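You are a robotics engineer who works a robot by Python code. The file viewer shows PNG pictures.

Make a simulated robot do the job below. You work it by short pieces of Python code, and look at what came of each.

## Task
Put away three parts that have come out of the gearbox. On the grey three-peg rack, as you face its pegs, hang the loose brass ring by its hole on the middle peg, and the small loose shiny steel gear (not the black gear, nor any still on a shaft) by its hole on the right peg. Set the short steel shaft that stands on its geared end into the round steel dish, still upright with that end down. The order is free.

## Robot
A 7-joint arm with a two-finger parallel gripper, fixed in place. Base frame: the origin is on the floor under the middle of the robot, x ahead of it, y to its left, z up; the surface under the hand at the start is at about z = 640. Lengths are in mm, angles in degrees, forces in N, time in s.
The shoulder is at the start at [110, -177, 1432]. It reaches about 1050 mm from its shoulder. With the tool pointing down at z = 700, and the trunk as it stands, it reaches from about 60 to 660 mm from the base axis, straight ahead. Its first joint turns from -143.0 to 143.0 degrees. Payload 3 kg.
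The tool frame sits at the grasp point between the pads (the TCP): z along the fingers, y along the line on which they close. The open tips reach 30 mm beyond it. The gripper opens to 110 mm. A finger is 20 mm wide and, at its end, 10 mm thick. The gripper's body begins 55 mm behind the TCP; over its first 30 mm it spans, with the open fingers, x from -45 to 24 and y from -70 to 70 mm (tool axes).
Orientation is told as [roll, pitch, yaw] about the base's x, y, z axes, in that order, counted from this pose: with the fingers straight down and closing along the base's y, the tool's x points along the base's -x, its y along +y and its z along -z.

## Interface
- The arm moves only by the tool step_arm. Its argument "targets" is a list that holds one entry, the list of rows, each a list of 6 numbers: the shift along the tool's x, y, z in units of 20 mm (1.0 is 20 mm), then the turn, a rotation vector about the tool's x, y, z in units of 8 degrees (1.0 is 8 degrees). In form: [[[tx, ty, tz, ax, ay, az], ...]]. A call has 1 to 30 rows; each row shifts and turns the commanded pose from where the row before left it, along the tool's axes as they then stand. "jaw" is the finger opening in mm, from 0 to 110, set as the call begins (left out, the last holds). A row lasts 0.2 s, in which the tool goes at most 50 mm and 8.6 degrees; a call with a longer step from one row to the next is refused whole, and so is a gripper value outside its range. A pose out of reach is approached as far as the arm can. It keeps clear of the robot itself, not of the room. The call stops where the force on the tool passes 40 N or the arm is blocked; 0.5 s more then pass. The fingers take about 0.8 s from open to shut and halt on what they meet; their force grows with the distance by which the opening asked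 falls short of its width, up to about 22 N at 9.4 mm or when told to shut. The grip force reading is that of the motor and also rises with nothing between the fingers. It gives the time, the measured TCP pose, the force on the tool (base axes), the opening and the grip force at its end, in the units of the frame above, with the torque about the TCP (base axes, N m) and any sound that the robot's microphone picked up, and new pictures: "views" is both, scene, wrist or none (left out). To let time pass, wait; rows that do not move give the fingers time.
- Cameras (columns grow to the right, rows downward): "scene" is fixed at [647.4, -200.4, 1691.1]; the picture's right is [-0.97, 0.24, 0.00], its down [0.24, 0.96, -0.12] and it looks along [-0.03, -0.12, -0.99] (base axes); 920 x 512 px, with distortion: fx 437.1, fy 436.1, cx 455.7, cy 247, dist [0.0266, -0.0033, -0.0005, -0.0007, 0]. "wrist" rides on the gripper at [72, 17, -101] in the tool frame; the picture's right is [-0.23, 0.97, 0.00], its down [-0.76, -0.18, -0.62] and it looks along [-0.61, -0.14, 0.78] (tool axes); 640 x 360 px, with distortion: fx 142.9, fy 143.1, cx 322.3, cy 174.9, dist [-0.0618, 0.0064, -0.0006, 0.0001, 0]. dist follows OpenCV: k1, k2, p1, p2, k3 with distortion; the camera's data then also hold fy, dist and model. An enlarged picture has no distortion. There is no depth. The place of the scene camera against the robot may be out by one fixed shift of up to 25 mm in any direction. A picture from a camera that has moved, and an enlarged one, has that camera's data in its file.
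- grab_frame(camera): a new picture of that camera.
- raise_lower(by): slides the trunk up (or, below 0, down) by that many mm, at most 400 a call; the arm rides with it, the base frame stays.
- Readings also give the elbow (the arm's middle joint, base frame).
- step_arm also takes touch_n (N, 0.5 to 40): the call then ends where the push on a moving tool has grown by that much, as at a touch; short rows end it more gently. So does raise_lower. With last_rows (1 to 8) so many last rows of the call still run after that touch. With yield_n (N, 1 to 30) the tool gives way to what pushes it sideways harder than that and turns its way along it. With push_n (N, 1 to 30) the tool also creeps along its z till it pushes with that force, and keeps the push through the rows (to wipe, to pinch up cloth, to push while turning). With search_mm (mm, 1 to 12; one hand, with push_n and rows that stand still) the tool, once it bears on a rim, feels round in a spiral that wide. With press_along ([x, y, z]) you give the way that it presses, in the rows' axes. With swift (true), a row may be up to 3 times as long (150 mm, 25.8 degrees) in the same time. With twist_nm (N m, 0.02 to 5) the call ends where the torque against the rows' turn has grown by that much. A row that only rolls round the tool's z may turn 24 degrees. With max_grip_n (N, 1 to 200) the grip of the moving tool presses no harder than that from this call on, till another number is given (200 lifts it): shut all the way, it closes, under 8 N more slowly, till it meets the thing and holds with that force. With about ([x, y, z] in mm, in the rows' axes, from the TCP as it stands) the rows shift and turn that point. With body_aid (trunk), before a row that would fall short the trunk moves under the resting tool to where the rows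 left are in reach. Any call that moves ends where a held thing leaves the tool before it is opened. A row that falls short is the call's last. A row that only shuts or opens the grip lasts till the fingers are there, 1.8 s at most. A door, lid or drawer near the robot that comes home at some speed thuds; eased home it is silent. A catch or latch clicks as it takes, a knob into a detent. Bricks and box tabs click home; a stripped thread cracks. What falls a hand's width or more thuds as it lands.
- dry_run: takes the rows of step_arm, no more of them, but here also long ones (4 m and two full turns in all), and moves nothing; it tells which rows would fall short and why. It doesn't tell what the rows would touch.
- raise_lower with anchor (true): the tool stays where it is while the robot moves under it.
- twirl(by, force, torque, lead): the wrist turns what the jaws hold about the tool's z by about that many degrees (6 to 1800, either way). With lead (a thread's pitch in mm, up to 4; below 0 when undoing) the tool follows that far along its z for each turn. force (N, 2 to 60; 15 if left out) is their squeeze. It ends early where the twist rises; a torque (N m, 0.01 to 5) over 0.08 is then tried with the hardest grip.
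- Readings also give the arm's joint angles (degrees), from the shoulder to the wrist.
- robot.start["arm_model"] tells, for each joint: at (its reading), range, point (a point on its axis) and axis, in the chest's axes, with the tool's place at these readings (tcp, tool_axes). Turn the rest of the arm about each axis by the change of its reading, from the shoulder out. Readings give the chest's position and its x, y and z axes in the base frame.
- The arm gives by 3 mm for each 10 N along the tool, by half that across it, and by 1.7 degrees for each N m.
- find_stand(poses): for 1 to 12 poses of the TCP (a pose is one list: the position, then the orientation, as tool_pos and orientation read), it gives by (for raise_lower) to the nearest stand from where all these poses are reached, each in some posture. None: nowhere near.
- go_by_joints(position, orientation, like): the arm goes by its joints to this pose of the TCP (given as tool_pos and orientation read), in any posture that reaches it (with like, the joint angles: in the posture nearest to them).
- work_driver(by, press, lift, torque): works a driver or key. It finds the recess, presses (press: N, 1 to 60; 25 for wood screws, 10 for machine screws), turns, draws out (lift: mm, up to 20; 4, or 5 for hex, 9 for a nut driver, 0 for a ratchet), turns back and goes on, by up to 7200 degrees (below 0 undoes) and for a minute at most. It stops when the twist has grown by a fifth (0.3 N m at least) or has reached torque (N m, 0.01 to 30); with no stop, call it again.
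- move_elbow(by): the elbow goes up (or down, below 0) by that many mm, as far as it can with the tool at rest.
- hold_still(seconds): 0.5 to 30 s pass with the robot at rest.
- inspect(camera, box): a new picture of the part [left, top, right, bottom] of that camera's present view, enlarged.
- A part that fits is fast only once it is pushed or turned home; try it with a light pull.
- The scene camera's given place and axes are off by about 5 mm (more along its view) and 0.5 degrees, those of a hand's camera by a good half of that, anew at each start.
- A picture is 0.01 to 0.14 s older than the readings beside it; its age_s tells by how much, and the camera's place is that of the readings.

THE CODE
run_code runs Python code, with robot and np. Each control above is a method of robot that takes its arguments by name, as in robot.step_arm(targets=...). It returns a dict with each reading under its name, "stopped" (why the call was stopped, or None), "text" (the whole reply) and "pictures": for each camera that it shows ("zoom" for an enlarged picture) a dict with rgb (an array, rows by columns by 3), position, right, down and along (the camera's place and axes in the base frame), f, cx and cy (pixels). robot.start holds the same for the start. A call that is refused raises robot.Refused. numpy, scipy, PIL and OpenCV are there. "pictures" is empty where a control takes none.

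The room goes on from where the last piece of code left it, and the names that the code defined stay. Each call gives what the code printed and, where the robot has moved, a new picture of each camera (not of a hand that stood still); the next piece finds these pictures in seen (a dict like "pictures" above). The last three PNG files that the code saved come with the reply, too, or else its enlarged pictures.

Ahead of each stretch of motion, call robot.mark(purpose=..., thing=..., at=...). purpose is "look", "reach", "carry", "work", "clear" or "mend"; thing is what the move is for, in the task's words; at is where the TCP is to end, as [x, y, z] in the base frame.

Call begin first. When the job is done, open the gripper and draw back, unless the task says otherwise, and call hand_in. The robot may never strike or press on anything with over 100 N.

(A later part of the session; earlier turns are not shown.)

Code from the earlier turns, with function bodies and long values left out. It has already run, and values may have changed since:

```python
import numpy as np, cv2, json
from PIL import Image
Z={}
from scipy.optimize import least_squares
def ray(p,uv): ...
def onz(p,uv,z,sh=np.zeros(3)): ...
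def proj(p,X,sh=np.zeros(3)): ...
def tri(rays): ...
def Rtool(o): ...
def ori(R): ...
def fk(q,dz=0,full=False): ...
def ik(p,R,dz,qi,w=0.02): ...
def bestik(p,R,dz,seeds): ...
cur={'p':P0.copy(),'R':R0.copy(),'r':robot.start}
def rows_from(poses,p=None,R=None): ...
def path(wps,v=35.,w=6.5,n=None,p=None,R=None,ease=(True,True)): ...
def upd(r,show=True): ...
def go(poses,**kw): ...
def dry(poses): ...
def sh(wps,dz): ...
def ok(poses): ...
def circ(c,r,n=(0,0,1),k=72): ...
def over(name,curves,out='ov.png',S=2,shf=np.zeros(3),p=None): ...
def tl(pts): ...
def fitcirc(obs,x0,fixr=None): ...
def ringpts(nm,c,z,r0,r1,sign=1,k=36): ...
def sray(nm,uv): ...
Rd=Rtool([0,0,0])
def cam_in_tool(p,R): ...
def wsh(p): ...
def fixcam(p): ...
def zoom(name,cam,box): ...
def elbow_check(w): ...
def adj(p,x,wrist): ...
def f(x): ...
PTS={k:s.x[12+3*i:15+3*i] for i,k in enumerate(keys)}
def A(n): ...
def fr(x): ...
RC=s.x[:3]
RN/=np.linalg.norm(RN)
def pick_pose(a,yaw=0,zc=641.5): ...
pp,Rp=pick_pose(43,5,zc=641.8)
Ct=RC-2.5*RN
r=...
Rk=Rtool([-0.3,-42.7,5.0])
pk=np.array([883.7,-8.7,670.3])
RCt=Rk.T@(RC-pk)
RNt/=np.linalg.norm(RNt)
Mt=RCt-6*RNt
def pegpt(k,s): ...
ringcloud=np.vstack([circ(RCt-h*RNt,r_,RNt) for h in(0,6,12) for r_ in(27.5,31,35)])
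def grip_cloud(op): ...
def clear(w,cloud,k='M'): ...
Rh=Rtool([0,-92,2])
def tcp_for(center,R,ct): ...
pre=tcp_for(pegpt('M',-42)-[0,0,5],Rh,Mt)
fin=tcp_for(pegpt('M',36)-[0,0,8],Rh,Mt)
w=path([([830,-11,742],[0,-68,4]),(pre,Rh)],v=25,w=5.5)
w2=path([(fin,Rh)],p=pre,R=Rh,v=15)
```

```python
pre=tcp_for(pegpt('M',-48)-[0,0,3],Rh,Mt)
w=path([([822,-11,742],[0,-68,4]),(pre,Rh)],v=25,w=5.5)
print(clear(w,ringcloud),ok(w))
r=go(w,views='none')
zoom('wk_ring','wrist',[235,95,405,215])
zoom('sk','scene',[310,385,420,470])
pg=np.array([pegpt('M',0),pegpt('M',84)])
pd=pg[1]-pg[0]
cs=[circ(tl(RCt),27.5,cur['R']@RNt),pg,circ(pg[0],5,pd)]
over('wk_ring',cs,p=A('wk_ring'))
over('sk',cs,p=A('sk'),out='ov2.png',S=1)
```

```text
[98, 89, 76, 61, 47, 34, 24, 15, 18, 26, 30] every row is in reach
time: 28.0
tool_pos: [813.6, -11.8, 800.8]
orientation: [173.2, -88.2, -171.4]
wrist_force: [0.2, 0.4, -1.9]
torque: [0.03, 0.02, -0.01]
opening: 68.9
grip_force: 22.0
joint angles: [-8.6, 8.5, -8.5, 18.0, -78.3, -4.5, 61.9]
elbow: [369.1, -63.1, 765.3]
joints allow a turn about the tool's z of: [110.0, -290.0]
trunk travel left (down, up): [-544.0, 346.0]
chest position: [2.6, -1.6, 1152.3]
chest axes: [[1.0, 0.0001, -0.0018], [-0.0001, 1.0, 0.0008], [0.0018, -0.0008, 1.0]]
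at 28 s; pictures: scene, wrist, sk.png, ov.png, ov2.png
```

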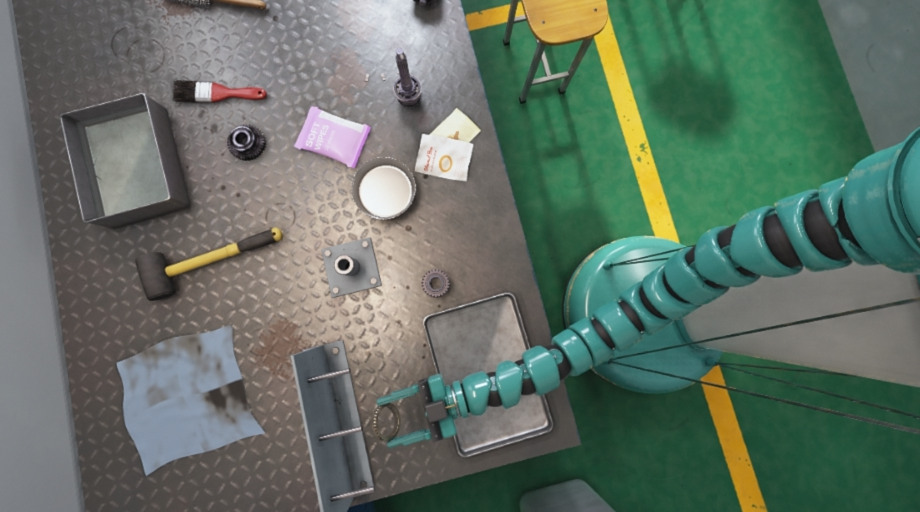

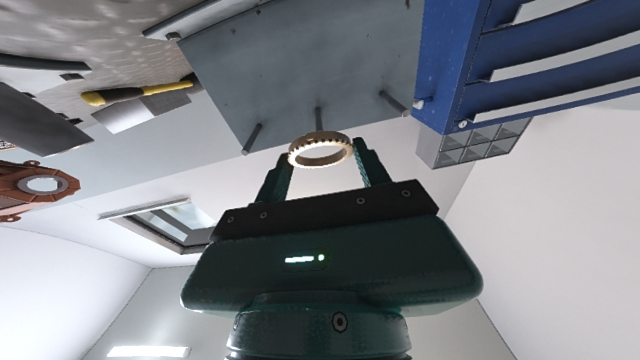

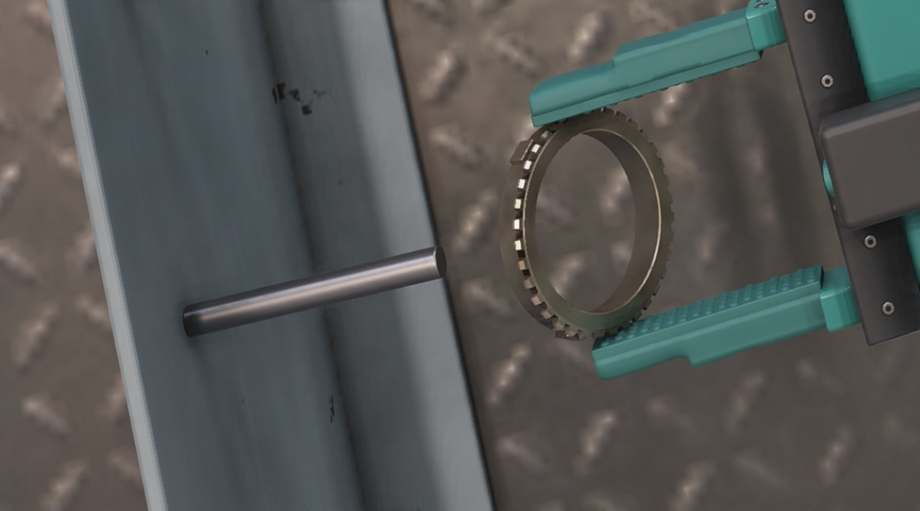

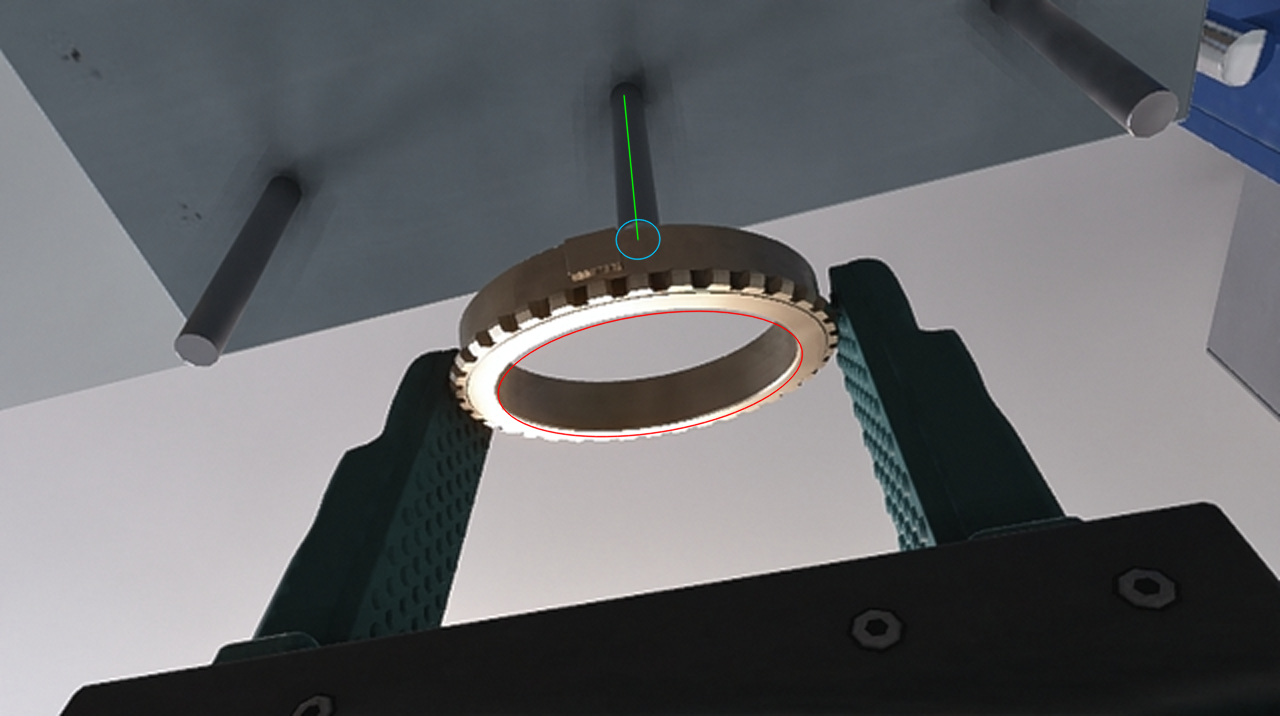

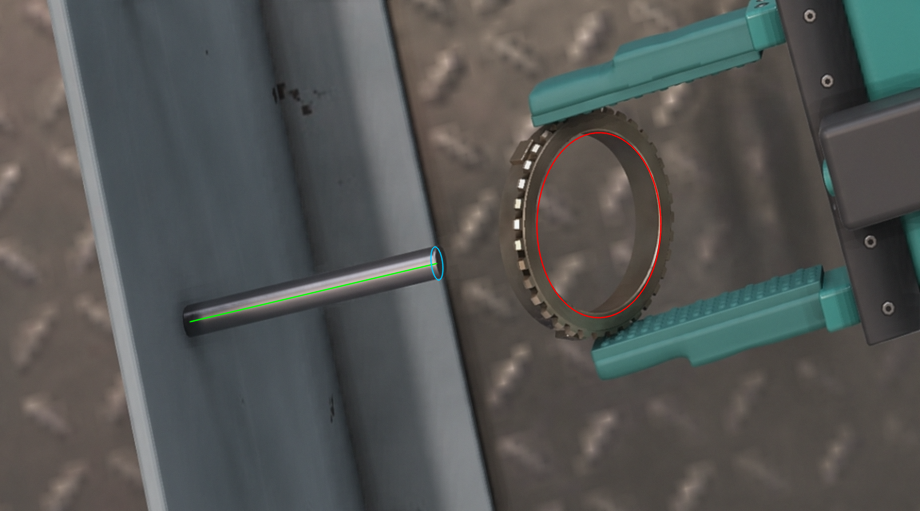

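```python
a=tcp_for(pegpt('M',5)-[0,0,4],Rh,Mt);b=tcp_for(pegpt('M',34)-[0,0,10],Rh,Mt);c=tcp_for(pegpt('M',37)-[0,0,14],Rh,Mt)
w=path([(a,Rh),(b,Rh),(c,Rh)],v=6,ease=(False,False))
w+=[(c-[0,0,1.0*i],Rh) for i in range(1,7)]
print(len(w),clear(w,ringcloud),ok(w))
robot.mark(purpose='carry',thing='loose brass ring',at=[float(x) for x in c-[0,0,2]])
r=go(w,touch_n=2.5,views='none')
zoom('wl_ring','wrist',[235,95,405,215])
zoom('sl','scene',[310,385,420,470])
print(clear([(cur['p'],cur['R'])],ringcloud))
```

```text
22 [25, 21, 17, 15, 13, 13, 13, 13, 13, 12, 12, 11, 10, 9, 7, 2, 1, 1, 0, -1, -2, -3] every row is in reach
time: 33.0
tool_pos: [900.3, -12.6, 780.3]
orientation: [-178.9, -87.8, -178.8]
wrist_force: [0.9, 0.0, 0.7]
torque: [-0.01, -0.04, -0.02]
opening: 68.9
grip_force: 22.1
joint angles: [-25.0, 15.4, 5.4, 7.9, -128.2, -6.4, 136.8]
elbow: [459.3, -70.9, 807.6]
joints allow a turn about the tool's z of: [40.0, -350.0]
trunk travel left (down, up): [-543.0, 347.0]
chest position: [2.9, -1.5, 1152.2]
chest axes: [[1.0, 0.0, -0.002], [0.0, 1.0, 0.0008], [0.002, -0.0008, 1.0]]
stopped in row 20: the force on the tool changed by as much as was asked; the commanded pose now lies on the row's line, as far along as the tool got
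[1]
at 33 s; pictures: scene, wrist, wl_ring.png, sl.png
```

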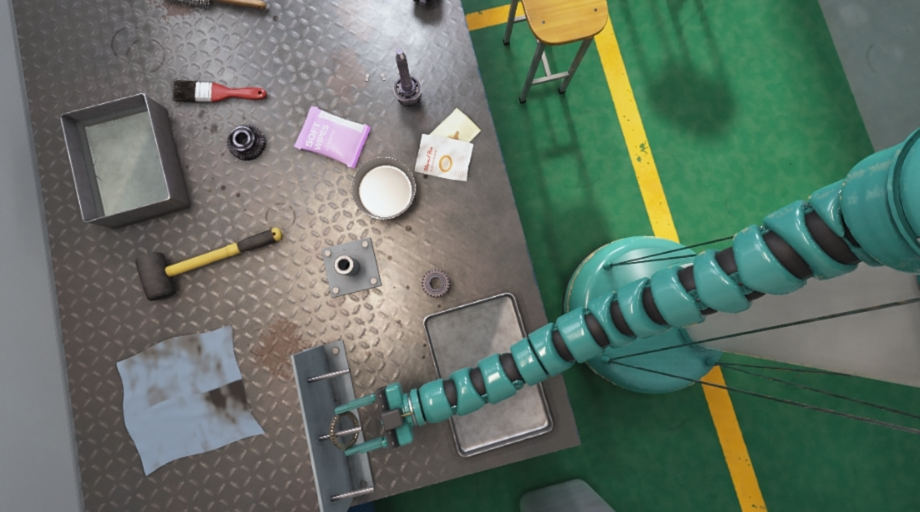

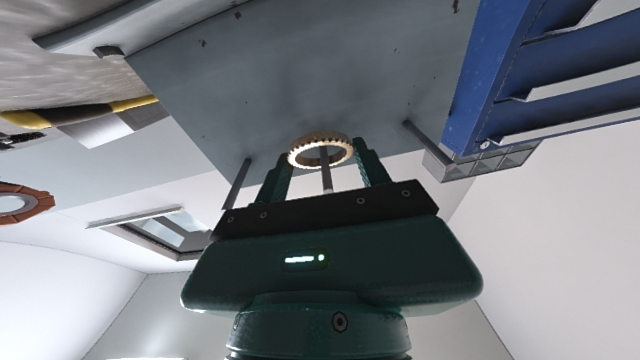

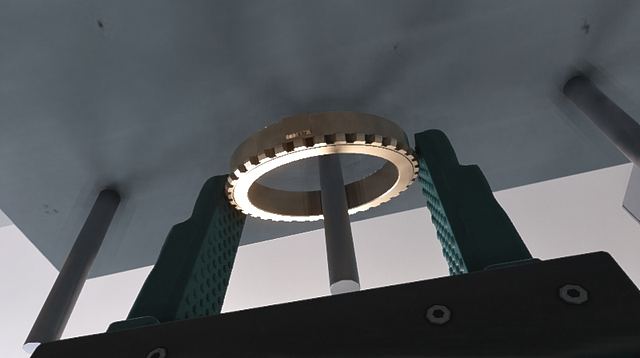

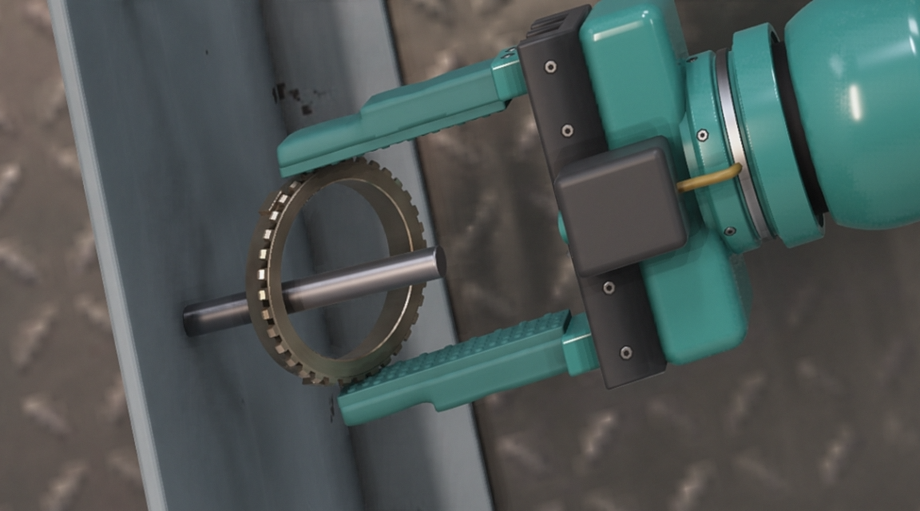

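```python
robot.mark(purpose='clear',thing='loose brass ring',at=[830,-14,788])
r=upd(robot.step_arm(targets=[[[0]*6,[0]*6]],jaw=92))
zoom('wm_ring','wrist',[235,85,405,205])
zoom('sm','scene',[310,385,420,470])
G=PTS['geartop']
print('tray',[onz(A('s_parts'),uv,660) for uv in[(430,510),(690,437)]])
w=path([([835,-15,787],Rh),([790,-90,785],[0,-65,0]),([700,-235,740],[0,-12,0]),([G[0],G[1],712],[0,0,0])],v=36,w=6.5)
print(len(w),ok(w),elbow_check(w))
print(clear(w,grip_cloud(92),'M'),clear(w,grip_cloud(92),'R'))
```

```text
time: 34.0
tool_pos: [899.9, -12.3, 780.3]
orientation: [-179.0, -87.7, -178.6]
wrist_force: [-0.4, -0.2, -0.7]
mean force: [-0.37, 0.34, 0.59]
torque: [-0.01, 0.01, 0.02]
opening: 91.9
grip_force: 0.2
joint angles: [-25.1, 15.4, 5.4, 8.0, -127.7, -6.4, 136.3]
elbow: [456.3, -74.4, 810.8]
joints allow a turn about the tool's z of: [40.0, -350.0]
trunk travel left (down, up): [-543.0, 347.0]
chest position: [2.9, -1.6, 1152.2]
chest axes: [[1.0, 0.0, -0.002], [0.0, 1.0, 0.0008], [0.002, -0.0008, 1.0]]
tray [array([ 673.2, -187.7,  660. ]), array([ 532. , -191.3,  660. ])]
19 every row is in reach (np.float64(775.1329838200517), array([ -10.7,   18.7,   13.4,   -1. , -162.4,   18.7,  158. ]), array([ 488.5, -174.4,  923.7]))
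[40, 40, 46, 46, 46, 52, 59, 73, 92, 112, 134, 157, 180, 193, 204, 213, 221, 226, 228] [40, 40, 43, 43, 44, 51, 59, 73, 91, 101, 111, 126, 141, 149, 152, 155, 159, 162, 162]
at 34 s; pictures: scene, wrist, wm_ring.png, sm.png
```

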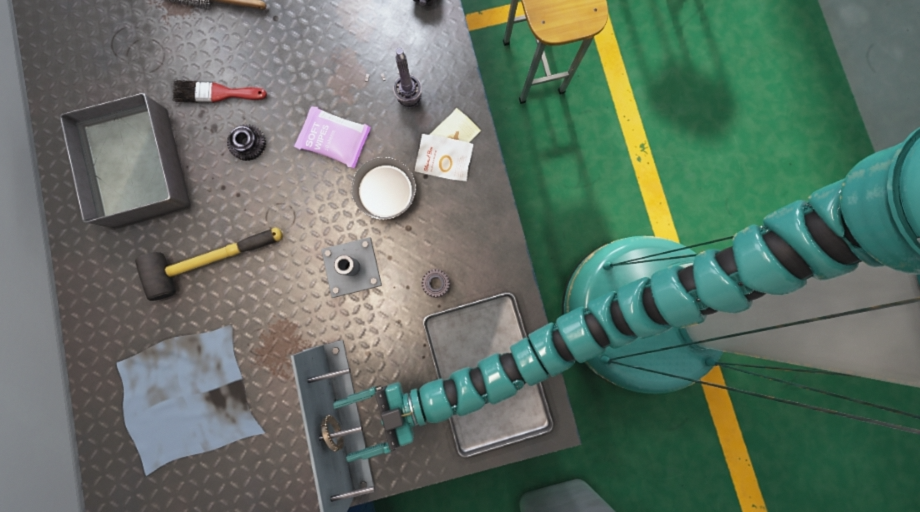

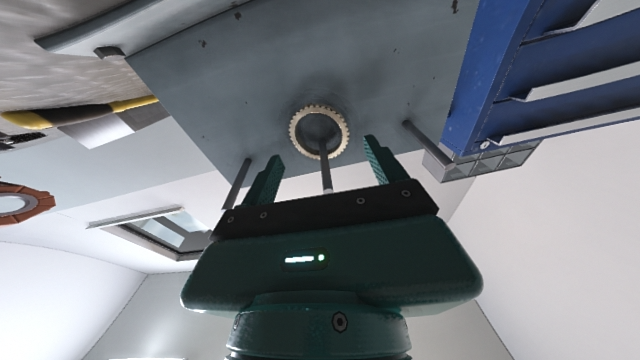

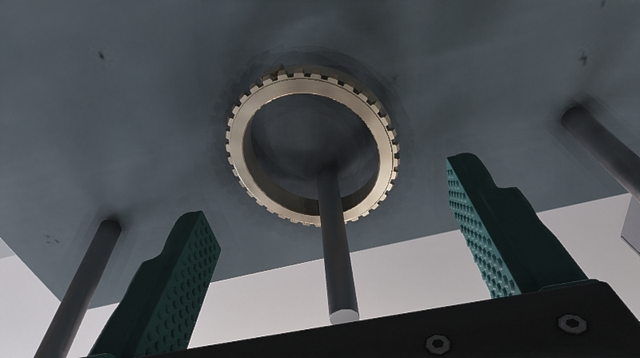

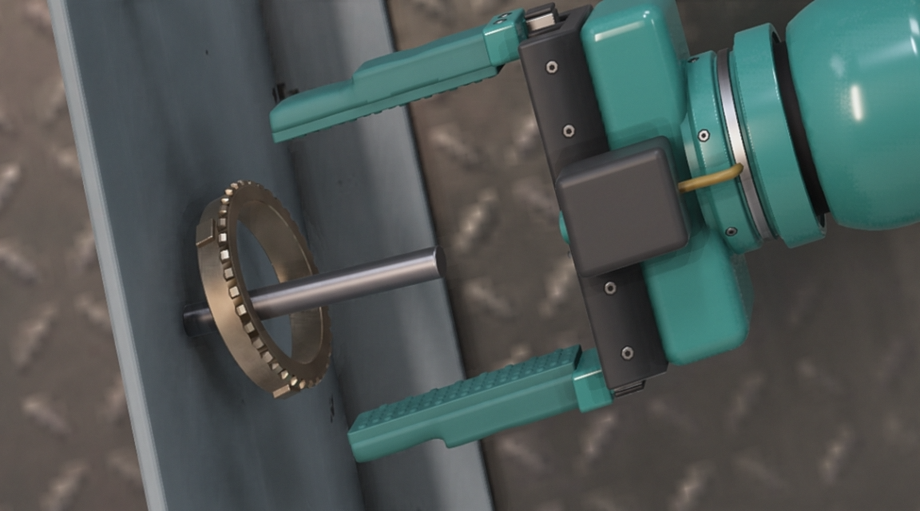

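```python
Rg=Rtool([0,-84,0])
w3=path([([G[0],G[1],672],[0,0,0])],p=w[-1][0],R=w[-1][1],n=1)
w4=path([([690,-252,705],[0,-1,0]),([770,-175,785],[0,-50,0]),([835,-123,803],Rg),([925,-123,793],Rg)],p=w3[-1][0],R=w3[-1][1],n=10)
t=ok(w+w3+w4);print(t)
if t.startswith('every'):
    robot.mark(purpose='reach',thing='small loose steel gear',at=[float(G[0]),float(G[1]),672])
    r=go(w,views='none')
    zoom('wn_gear','wrist',[250,90,400,205])
    over('wn_gear',[circ(G,14.5),circ(G,32.7),circ(G-[0,0,25],32.7)],p=A('wn_gear'))
```

```text
every row is in reach
time: 39.0
tool_pos: [685.2, -252.7, 712.0]
orientation: [0.1, 0.1, -0.3]
wrist_force: [-0.4, 0.4, -0.5]
torque: [0.02, 0.01, 0.02]
opening: 91.9
grip_force: 0.1
joint angles: [-21.6, 14.7, 26.1, 16.6, 39.7, -39.1, 1.0]
elbow: [471.3, -254.4, 916.8]
joints allow a turn about the tool's z of: [180.0, -170.0]
trunk travel left (down, up): [-543.0, 347.0]
chest position: [2.2, -3.3, 1151.4]
chest axes: [[1.0, 0.0001, -0.002], [-0.0001, 1.0, 0.0015], [0.002, -0.0015, 1.0]]
at 39 s; pictures: scene, wrist, wn_gear.png, ov.png
```

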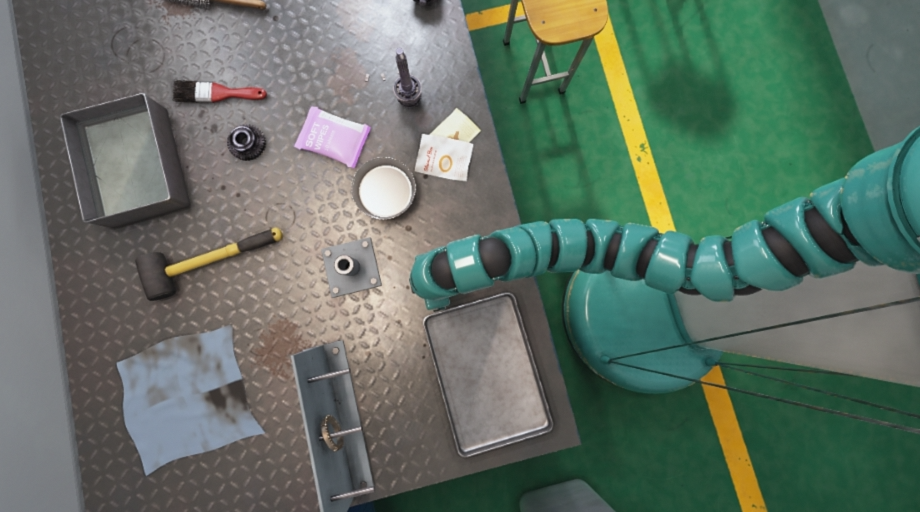

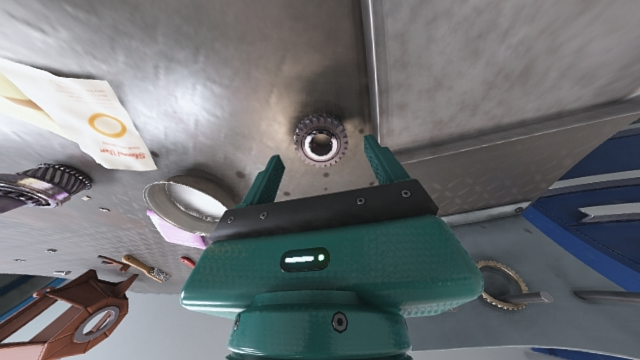

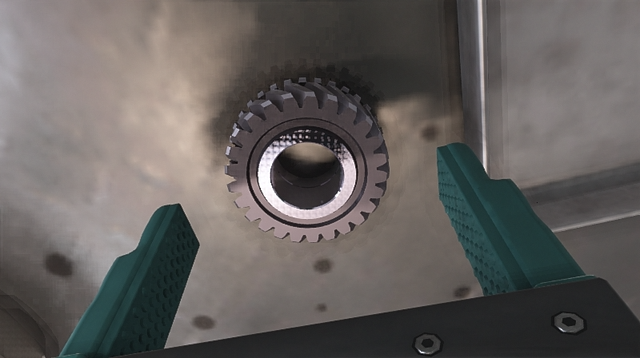

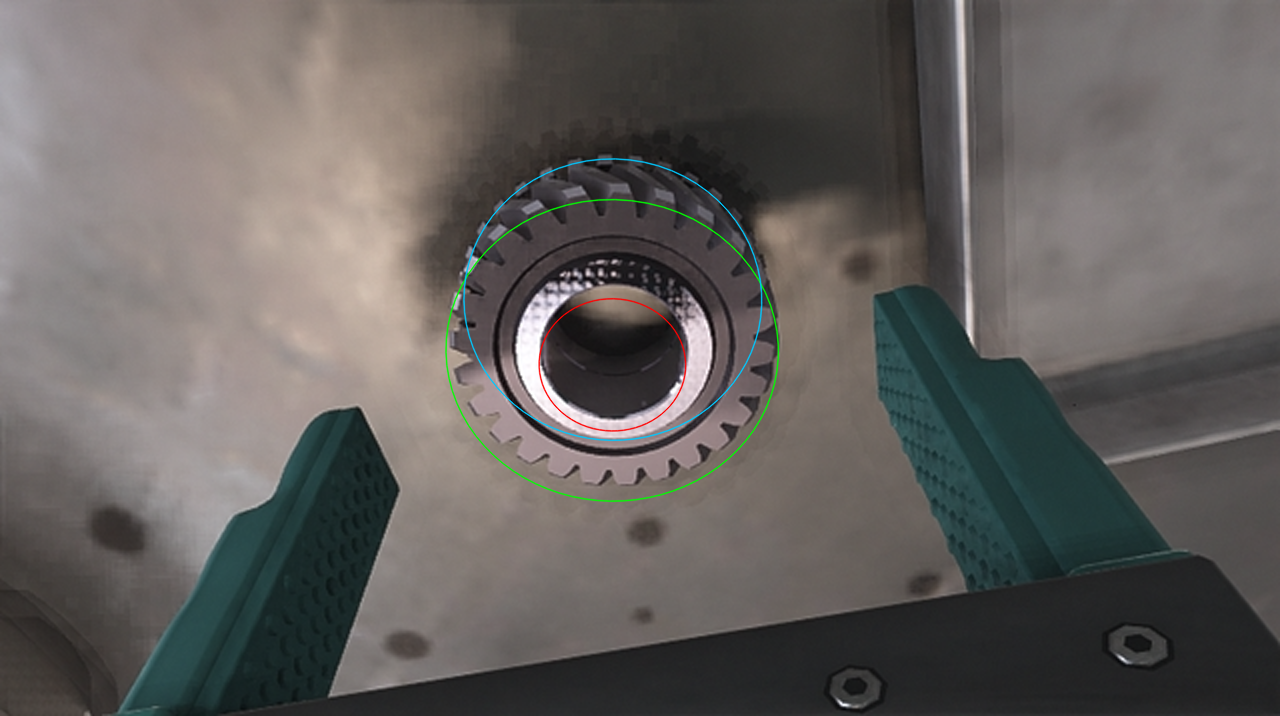

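```python
ob={'wn_gear':[(271,175),(343,175),(307,142),(307,209)],'s_gear':[(377,263),(532,263),(454,185),(454,341)],'w_gear':[(268,228),(364,195),(330,162),(298,259)]}
def fg(x,names):
    return [np.hypot(*(onz(A(nm),uv,x[2])[:2]-x[:2]))-x[3] for nm in names for uv in ob[nm]]
for names in(['wn_gear','s_gear'],['wn_gear','w_gear'],list(ob)):
    s=least_squares(fg,[687,-254,665,14.5],args=(names,));print(names,s.x,s.fun)
for z in(661,664,667):
    s=least_squares(lambda x:fg([x[0],x[1],z,x[2]],['wn_gear']),[687,-254,14.5]);print(z,s.x)
zoom('wn_dish','wrist',[130,160,250,250])
zoom('wn_gear2','wrist',[285,105,355,172])
```

```text
['wn_gear', 's_gear'] [ 687.  -254.3  661.2   14.6] [-0.3  0.3  0.3  0.2 -0.1 -0.2  0.2 -0.4]
['wn_gear', 'w_gear'] [ 688.1 -253.6  661.4   14.8] [ 0.5 -0.8  1.2 -1.  -0.5  1.  -1.5  1.1]
['wn_gear', 's_gear', 'w_gear'] [ 687.3 -254.   662.8   14.6] [-0.1 -0.1  1.3 -1.1 -0.5  0.1  0.4 -0.7 -0.3  1.  -1.7  1.5]
661 [ 687.1 -254.    14.7]
664 [ 685.6 -253.6   14.5]
667 [ 684.2 -253.2   14.2]
at 39 s; pictures: wn_dish.png, wn_gear2.png
```

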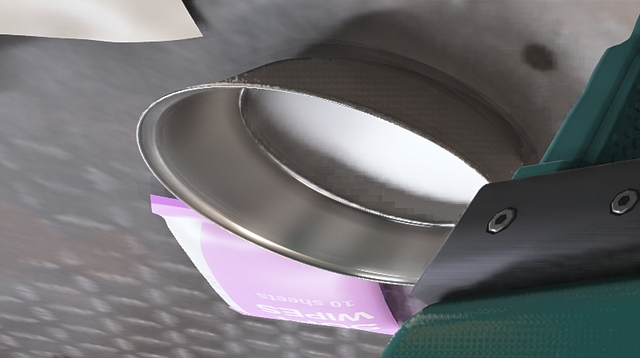

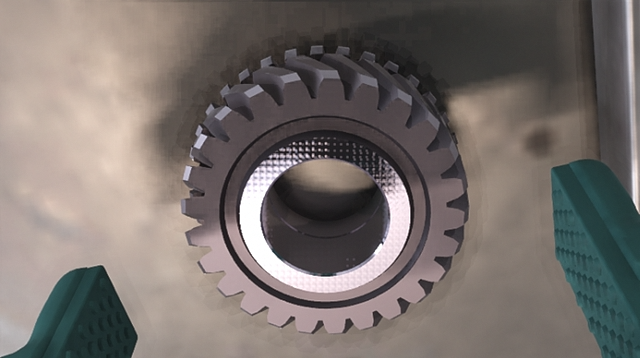

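```python
G=np.array([686.7,-254,662.3])
tg=np.array([686.0,-254,672.3]);p=cur['p']
ts=[.12,.24,.36,.48,.6,.72,.83,.92,.97,1]
w=[(p+(tg-p)*np.array([min(1,2*t),min(1,2*t),t]),Rd) for t in ts]
r=go(w,jaw=82,touch_n=4,views='none')
zoom('wo_gear','wrist',[270,110,380,200])
over('wo_gear',[circ(G,14.6),circ(G,32.7),circ(G-[0,0,22],32.7)],p=A('wo_gear'))
```

```text
time: 41.4
tool_pos: [687.0, -254.7, 671.8]
orientation: [-0.3, 0.0, 0.0]
wrist_force: [-0.2, 0.0, -0.3]
torque: [0.0, -0.01, 0.0]
opening: 82.0
grip_force: 0.1
joint angles: [-30.1, 14.2, 29.0, 13.0, 40.5, -35.7, -3.2]
elbow: [467.4, -241.5, 907.2]
joints allow a turn about the tool's z of: [190.0, -170.0]
trunk travel left (down, up): [-543.0, 347.0]
chest position: [2.1, -1.2, 1152.6]
chest axes: [[1.0, 0.0, -0.002], [0.0, 1.0, 0.0016], [0.002, -0.0016, 1.0]]
at 41 s; pictures: scene, wrist, wo_gear.png, ov.png
```

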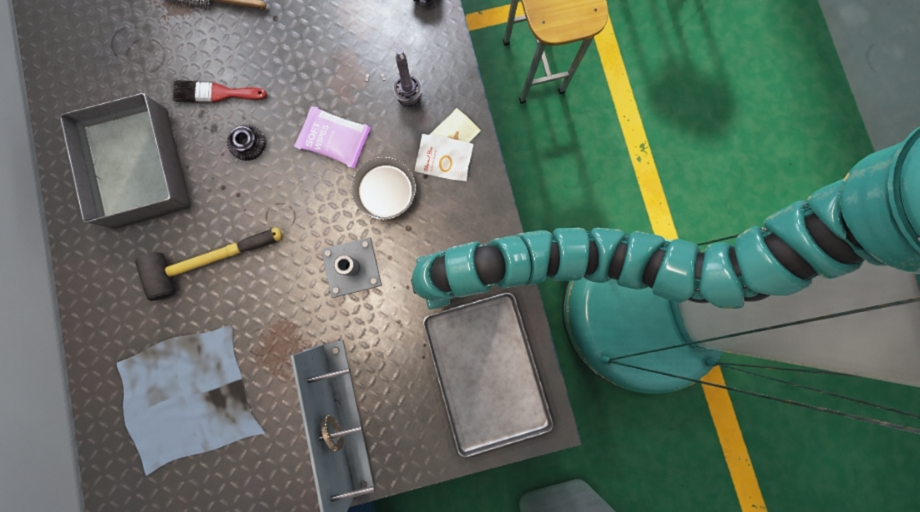

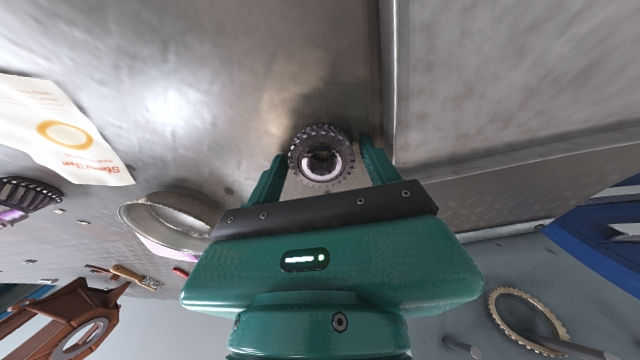

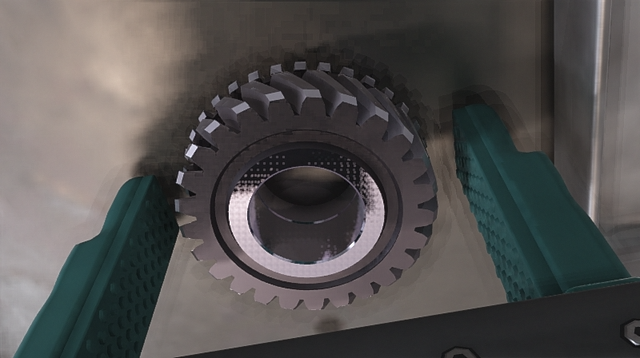

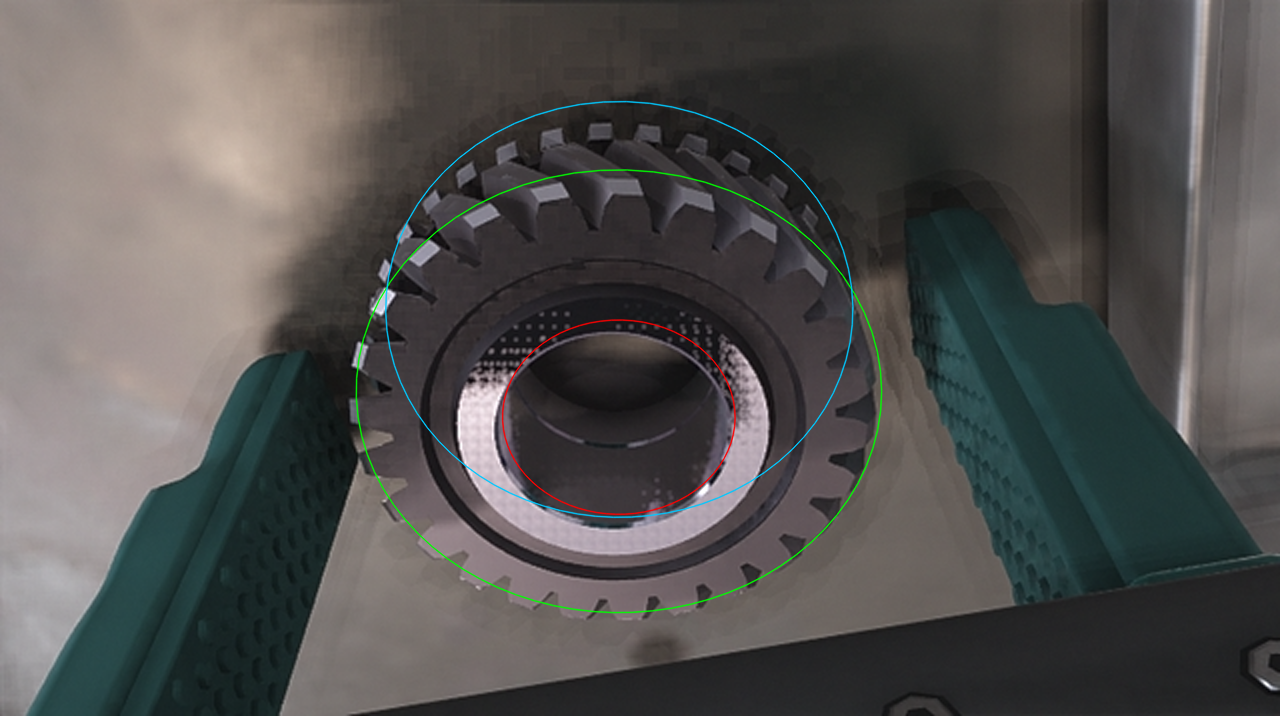

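```python
r=upd(robot.step_arm(targets=[[[0]*6]],jaw=0),show=False);print(r['opening'],r['grip_force'],r['wrist_force'],r['tool_pos'])
zoom('wp_gear','wrist',[270,110,380,200])
Rg=Rtool([0,-84.4,0])
pre=pegpt('R',-53)
w=path([(cur['p']+[3,2,32],[0,-2,0]),([752,-190,772],[0,-42,0]),(pre,Rg)],v=26,w=5.2)
Gt=np.array([-0.5,0,8.5])
gearcloud=np.vstack([circ(Gt+[0,0,h],r_) for h in(0,8,16,23) for r_ in(14.6,23,33)])
t=ok(w+path([(pegpt('R',40),Rg)],p=pre,R=Rg,n=5))
print(len(w),t,elbow_check(w),clear(w,gearcloud,'R'))
if r['opening']>58 and t.startswith('every'):
    robot.mark(purpose='carry',thing='small loose steel gear',at=[float(x) for x in pegpt('R',40)-[0,0,9.5]])
    r=go(w,views='none')
    zoom('wq_gear','wrist',[270,110,380,200])
    zoom('sq','scene',[300,335,410,420])
```

```text
65.3 22.1 [0.6, 1.0, -0.8] [687.1, -254.2, 671.9]
20 every row is in reach (np.float64(814.3075606798884), array([-35.5,  14.5,  23. ,  11.7,  10.9,  -5.2,  20.9]), array([ 437.2, -104.9,  890.5])) [237, 226, 208, 193, 179, 166, 152, 138, 124, 110, 97, 84, 72, 60, 50, 42, 35, 27, 22, 21]
time: 47.0
tool_pos: [834.4, -123.5, 805.5]
orientation: [2.3, -84.5, -2.4]
wrist_force: [-0.3, 0.4, -4.1]
torque: [-0.05, 0.1, 0.0]
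opening: 65.3
grip_force: 22.0
joint angles: [-32.1, 7.1, 20.9, 18.9, -16.8, -9.1, 55.1]
elbow: [399.5, -191.0, 798.0]
joints allow a turn about the tool's z of: [260.0, -260.0]
trunk travel left (down, up): [-543.0, 347.0]
chest position: [2.6, -1.7, 1148.3]
chest axes: [[1.0, 0.0001, -0.0021], [-0.0001, 1.0, 0.0013], [0.0021, -0.0013, 1.0]]
at 47 s; pictures: scene, wrist, wp_gear.png, wq_gear.png, sq.png
```

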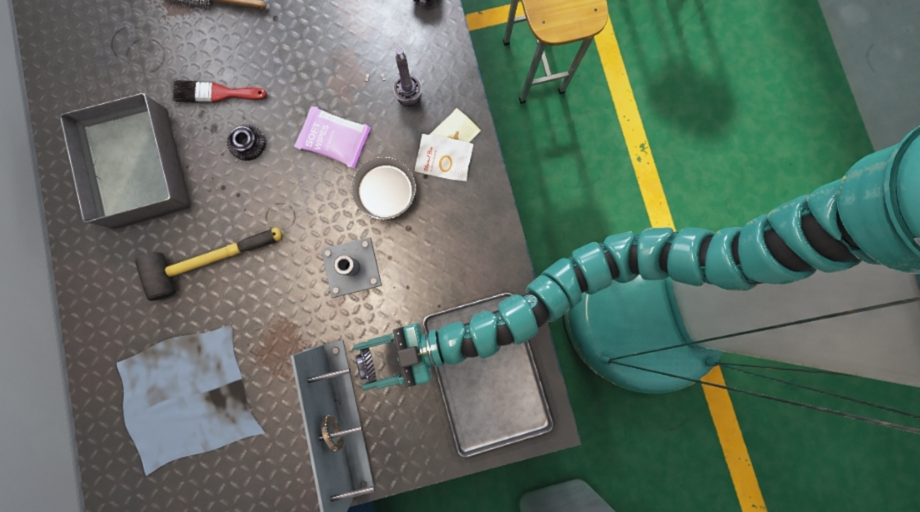

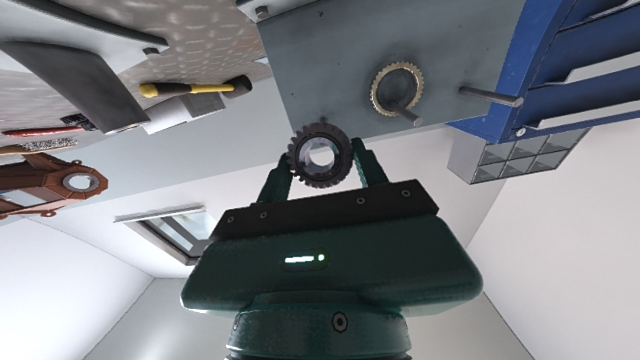

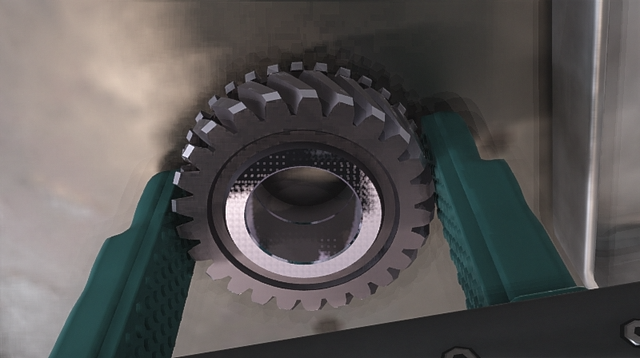

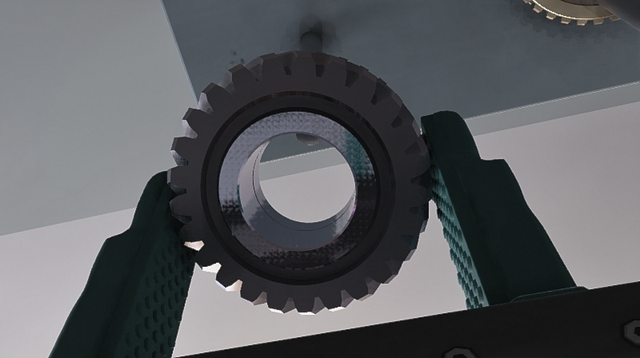

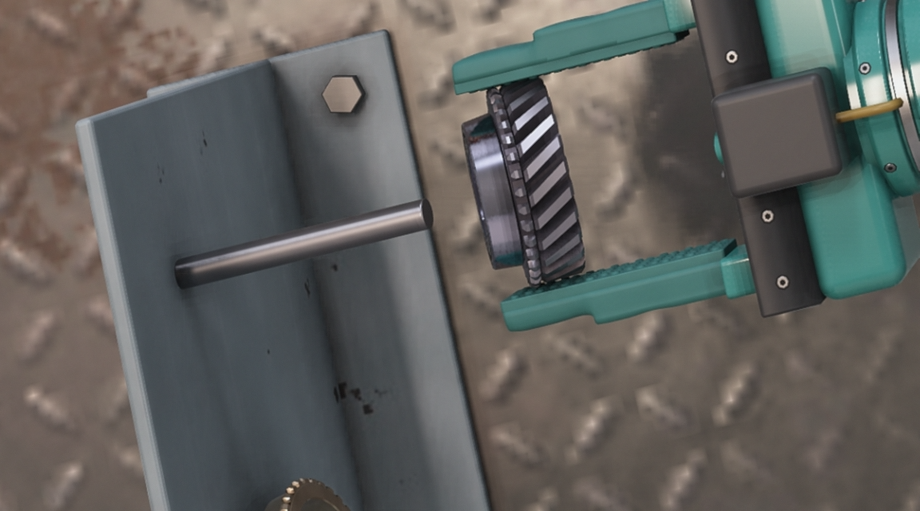

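```python
zoom('wq2','wrist',[295,130,345,180])
im=Z['wq2']['rgb'].astype(float);im=255*np.clip(im/160,0,1)**0.6
Image.fromarray(cv2.resize(im.astype(np.uint8),None,fx=2,fy=2,interpolation=cv2.INTER_CUBIC)).save('wq2.png')
zoom('sq2','scene',[338,342,392,392])
```

```text
at 47 s; pictures: wq2.png, sq2.png
```

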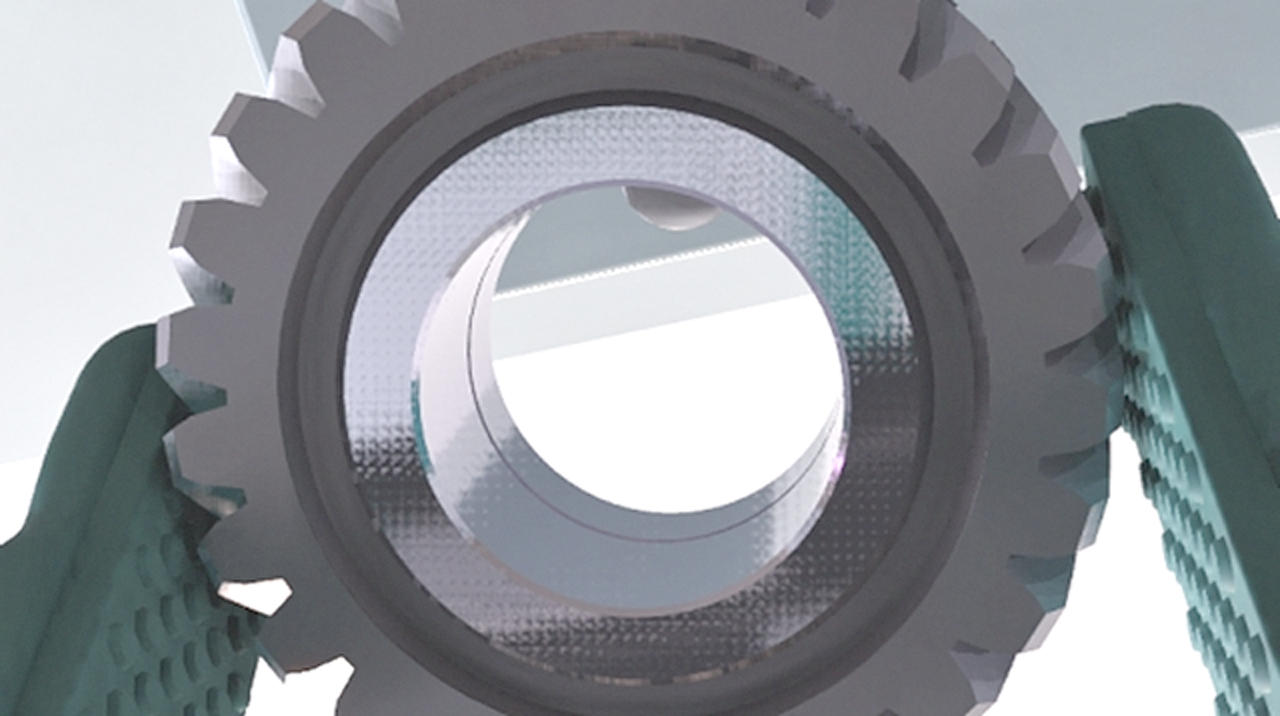

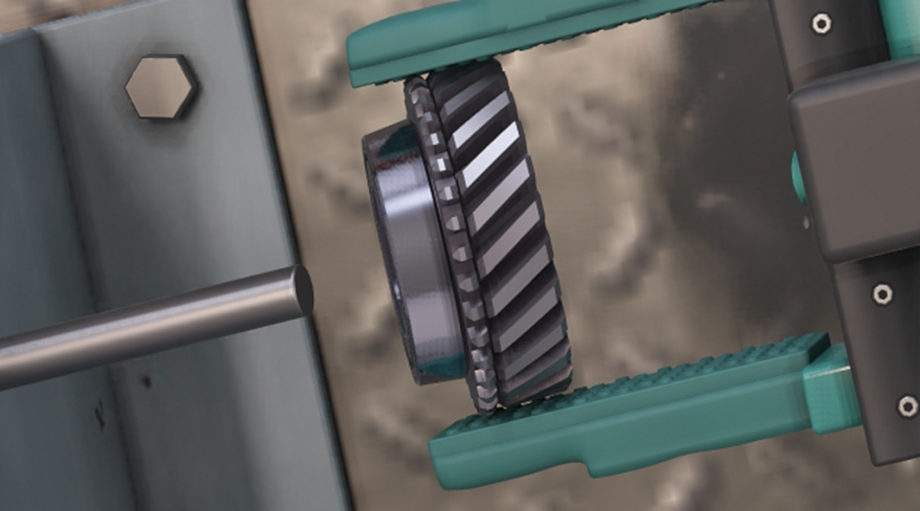

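```python
def h2(pts): return [((u+.5)/2-.5,(v+.5)/2-.5) for u,v in pts]
near=h2([(412,385),(851,385),(635,179),(635,616),(470,540),(795,245)])
far=h2([(491,335),(540,455),(670,513),(790,460),(838,392),(530,215)])
hub=h2([(344,385),(917,370),(630,104),(630,683)])
def onpl(p,uv,C,n):
    o,d=ray(p,uv);return o+d*((C-o)@n)/(d@n)
def nvec(a,b): return np.array([np.cos(a)*np.cos(b),np.cos(a)*np.sin(b),np.sin(a)])
def fg(x):
    C=x[:3];n=nvec(x[3],x[4]);T=x[5];p=A('wq2');res=[]
    res+=[np.linalg.norm(onpl(p,uv,C,n)-C)-x[6] for uv in near]
    res+=[np.linalg.norm(onpl(p,uv,C+T*n,n)-C-T*n)-(x[6]-0.6) for uv in far]
    res+=[np.linalg.norm(onpl(p,uv,C,n)-C)-x[7] for uv in hub]
    res+=[(x[6]-14.9)*2,(T-27.5)*.5]
    # scene: centres of the back face and the hub's front face
    for X,uv in[(C,(536,222)),(C+T*n,(391,261))]:
        o,d=ray(A('sq2'),uv);res+=list(np.cross(X-o,d)*0.5)
    return res
s=least_squares(fg,[842,-123,805,.25,0,27,14.7,19.5]);x=s.x
print(x[:3],np.degrees(x[3:5]),x[5:],np.round(s.fun,1))
GC=x[:3];GN=nvec(x[3],x[4]);GT=x[5]
GCt=cur['R'].T@(GC-cur['p']);GNt=cur['R'].T@GN;print(GCt,GNt*100)
pg=np.array([pegpt('R',0),pegpt('R',84)]);pd=pg[1]-pg[0]
cs=[circ(GC,14.7,GN),circ(GC+GT*GN,14.2,GN),circ(GC,32.7,GN),pg,circ(pg[0],5,pd),circ(GC+GT*GN,24.5,GN)]
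over('wq_gear',cs,p=A('wq_gear'));over('sq2',cs,p=A('sq2'),out='ov2.png',S=1)
```

```text
[ 840.7 -124.1  797.3] [15.9 -0.2] [27.6 14.7 19.2] [-0.2 -0.1 -0.2 -0.1 -0.2  0.3 -0.2 -0.1  0.1 -0.2  0.1  0.  -0.  -0.2
  0.   0.3 -0.4  0.  -0.2  0.2 -0.  -0.4  0.  -0.1]
[ 7.6 -0.6  7.1] [-36.5  -0.   93.1]
at 47 s; pictures: ov.png, ov2.png
```

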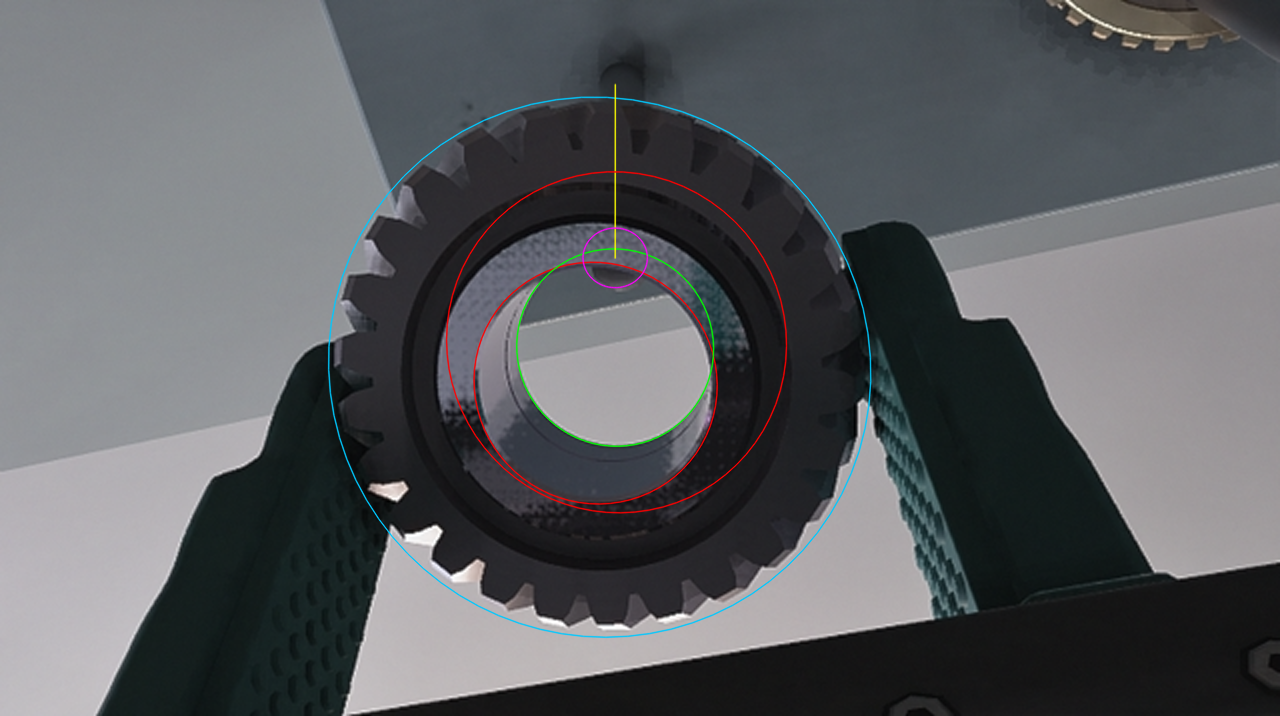

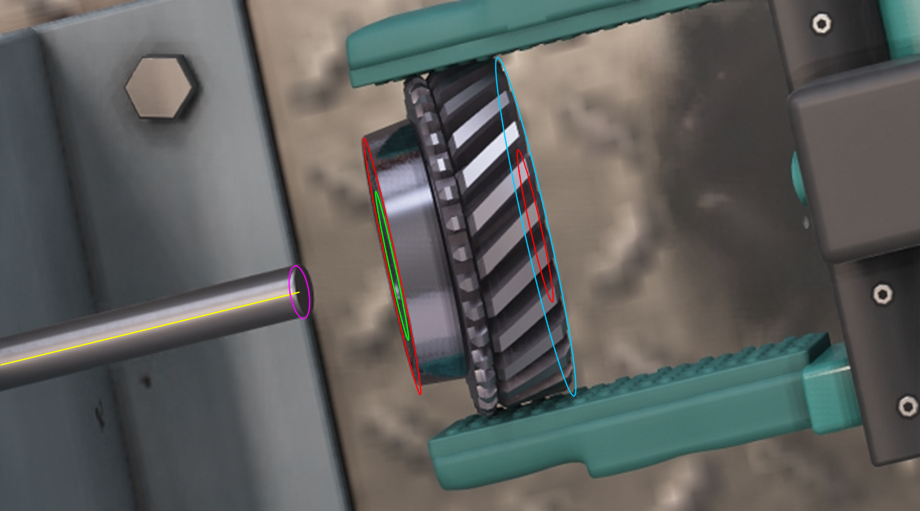

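```python
Rg2=Rtool([0,-63,0]);print(Rg2@GNt*100,pd/84*100)
GFt=GCt+GT*GNt
gearcloud=np.vstack([circ(GCt+h*GNt,r_,GNt) for h in np.linspace(0,GT,5) for r_ in(14.3,19,24.5)]+[circ(GCt+h*GNt,33,GNt) for h in(0,9,18)])
pre2=tcp_for(pegpt('R',-8),Rg2,GFt)
w=path([(pre2,Rg2)],v=10,w=4.5)
fin=tcp_for(pegpt('R',70)-[0,0,9],Rg2,GFt)
w2=path([(tcp_for(pegpt('R',62),Rg2,GFt),Rg2),(fin,Rg2)],p=pre2,R=Rg2,v=10)
t=ok(w+w2);print(pre2,fin,t,clear(w+w2,gearcloud,'R'),clear(w+w2,grip_cloud(65),'R'))
if t.startswith('every'):
    robot.mark(purpose='carry',thing='small loose steel gear',at=[float(x) for x in fin])
    r=go(w,views='none')
    zoom('wr_gear','wrist',[270,110,380,200]);zoom('sr','scene',[325,342,392,392])
    c=tl(GCt);n=cur['R']@GNt
    cs=[circ(c,14.7,n),circ(c+GT*n,14.2,n),circ(c,32.7,n),pg,circ(pg[0],5,pd),circ(c+GT*n,24.5,n)]
    over('wr_gear',cs,p=A('wr_gear'));over('sr',cs,p=A('sr'),out='ov2.png',S=1)
```

```text
[99.5 -0.  -9.7] [99.5 -0.2 -9.7]
[ 848.8 -122.4  812. ] [ 926.4 -122.6  795.4] every row is in reach [12, 12, 11, 11, 11, 11, 11, 10, 9, 8, 7, 7, 7, 7, 8, 8, 3, 0] [34, 33, 32, 31, 30, 29, 29, 28, 27, 27, 27, 27, 27, 27, 27, 22, 16, 14]
time: 48.9
tool_pos: [848.9, -120.6, 812.4]
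orientation: [-0.6, -63.1, 0.5]
wrist_force: [0.1, 0.1, -3.8]
torque: [0.02, 0.07, 0.01]
opening: 65.2
grip_force: 21.5
joint angles: [-36.5, 10.1, 27.4, 18.5, 22.6, -17.4, 27.1]
elbow: [438.8, -190.4, 866.5]
joints allow a turn about the tool's z of: [180.0, -200.0]
trunk travel left (down, up): [-543.0, 347.0]
chest position: [2.8, -1.7, 1148.2]
chest axes: [[1.0, 0.0, -0.0023], [0.0, 1.0, 0.0013], [0.0023, -0.0013, 1.0]]
at 49 s; pictures: scene, wrist, sr.png, ov.png, ov2.png
```

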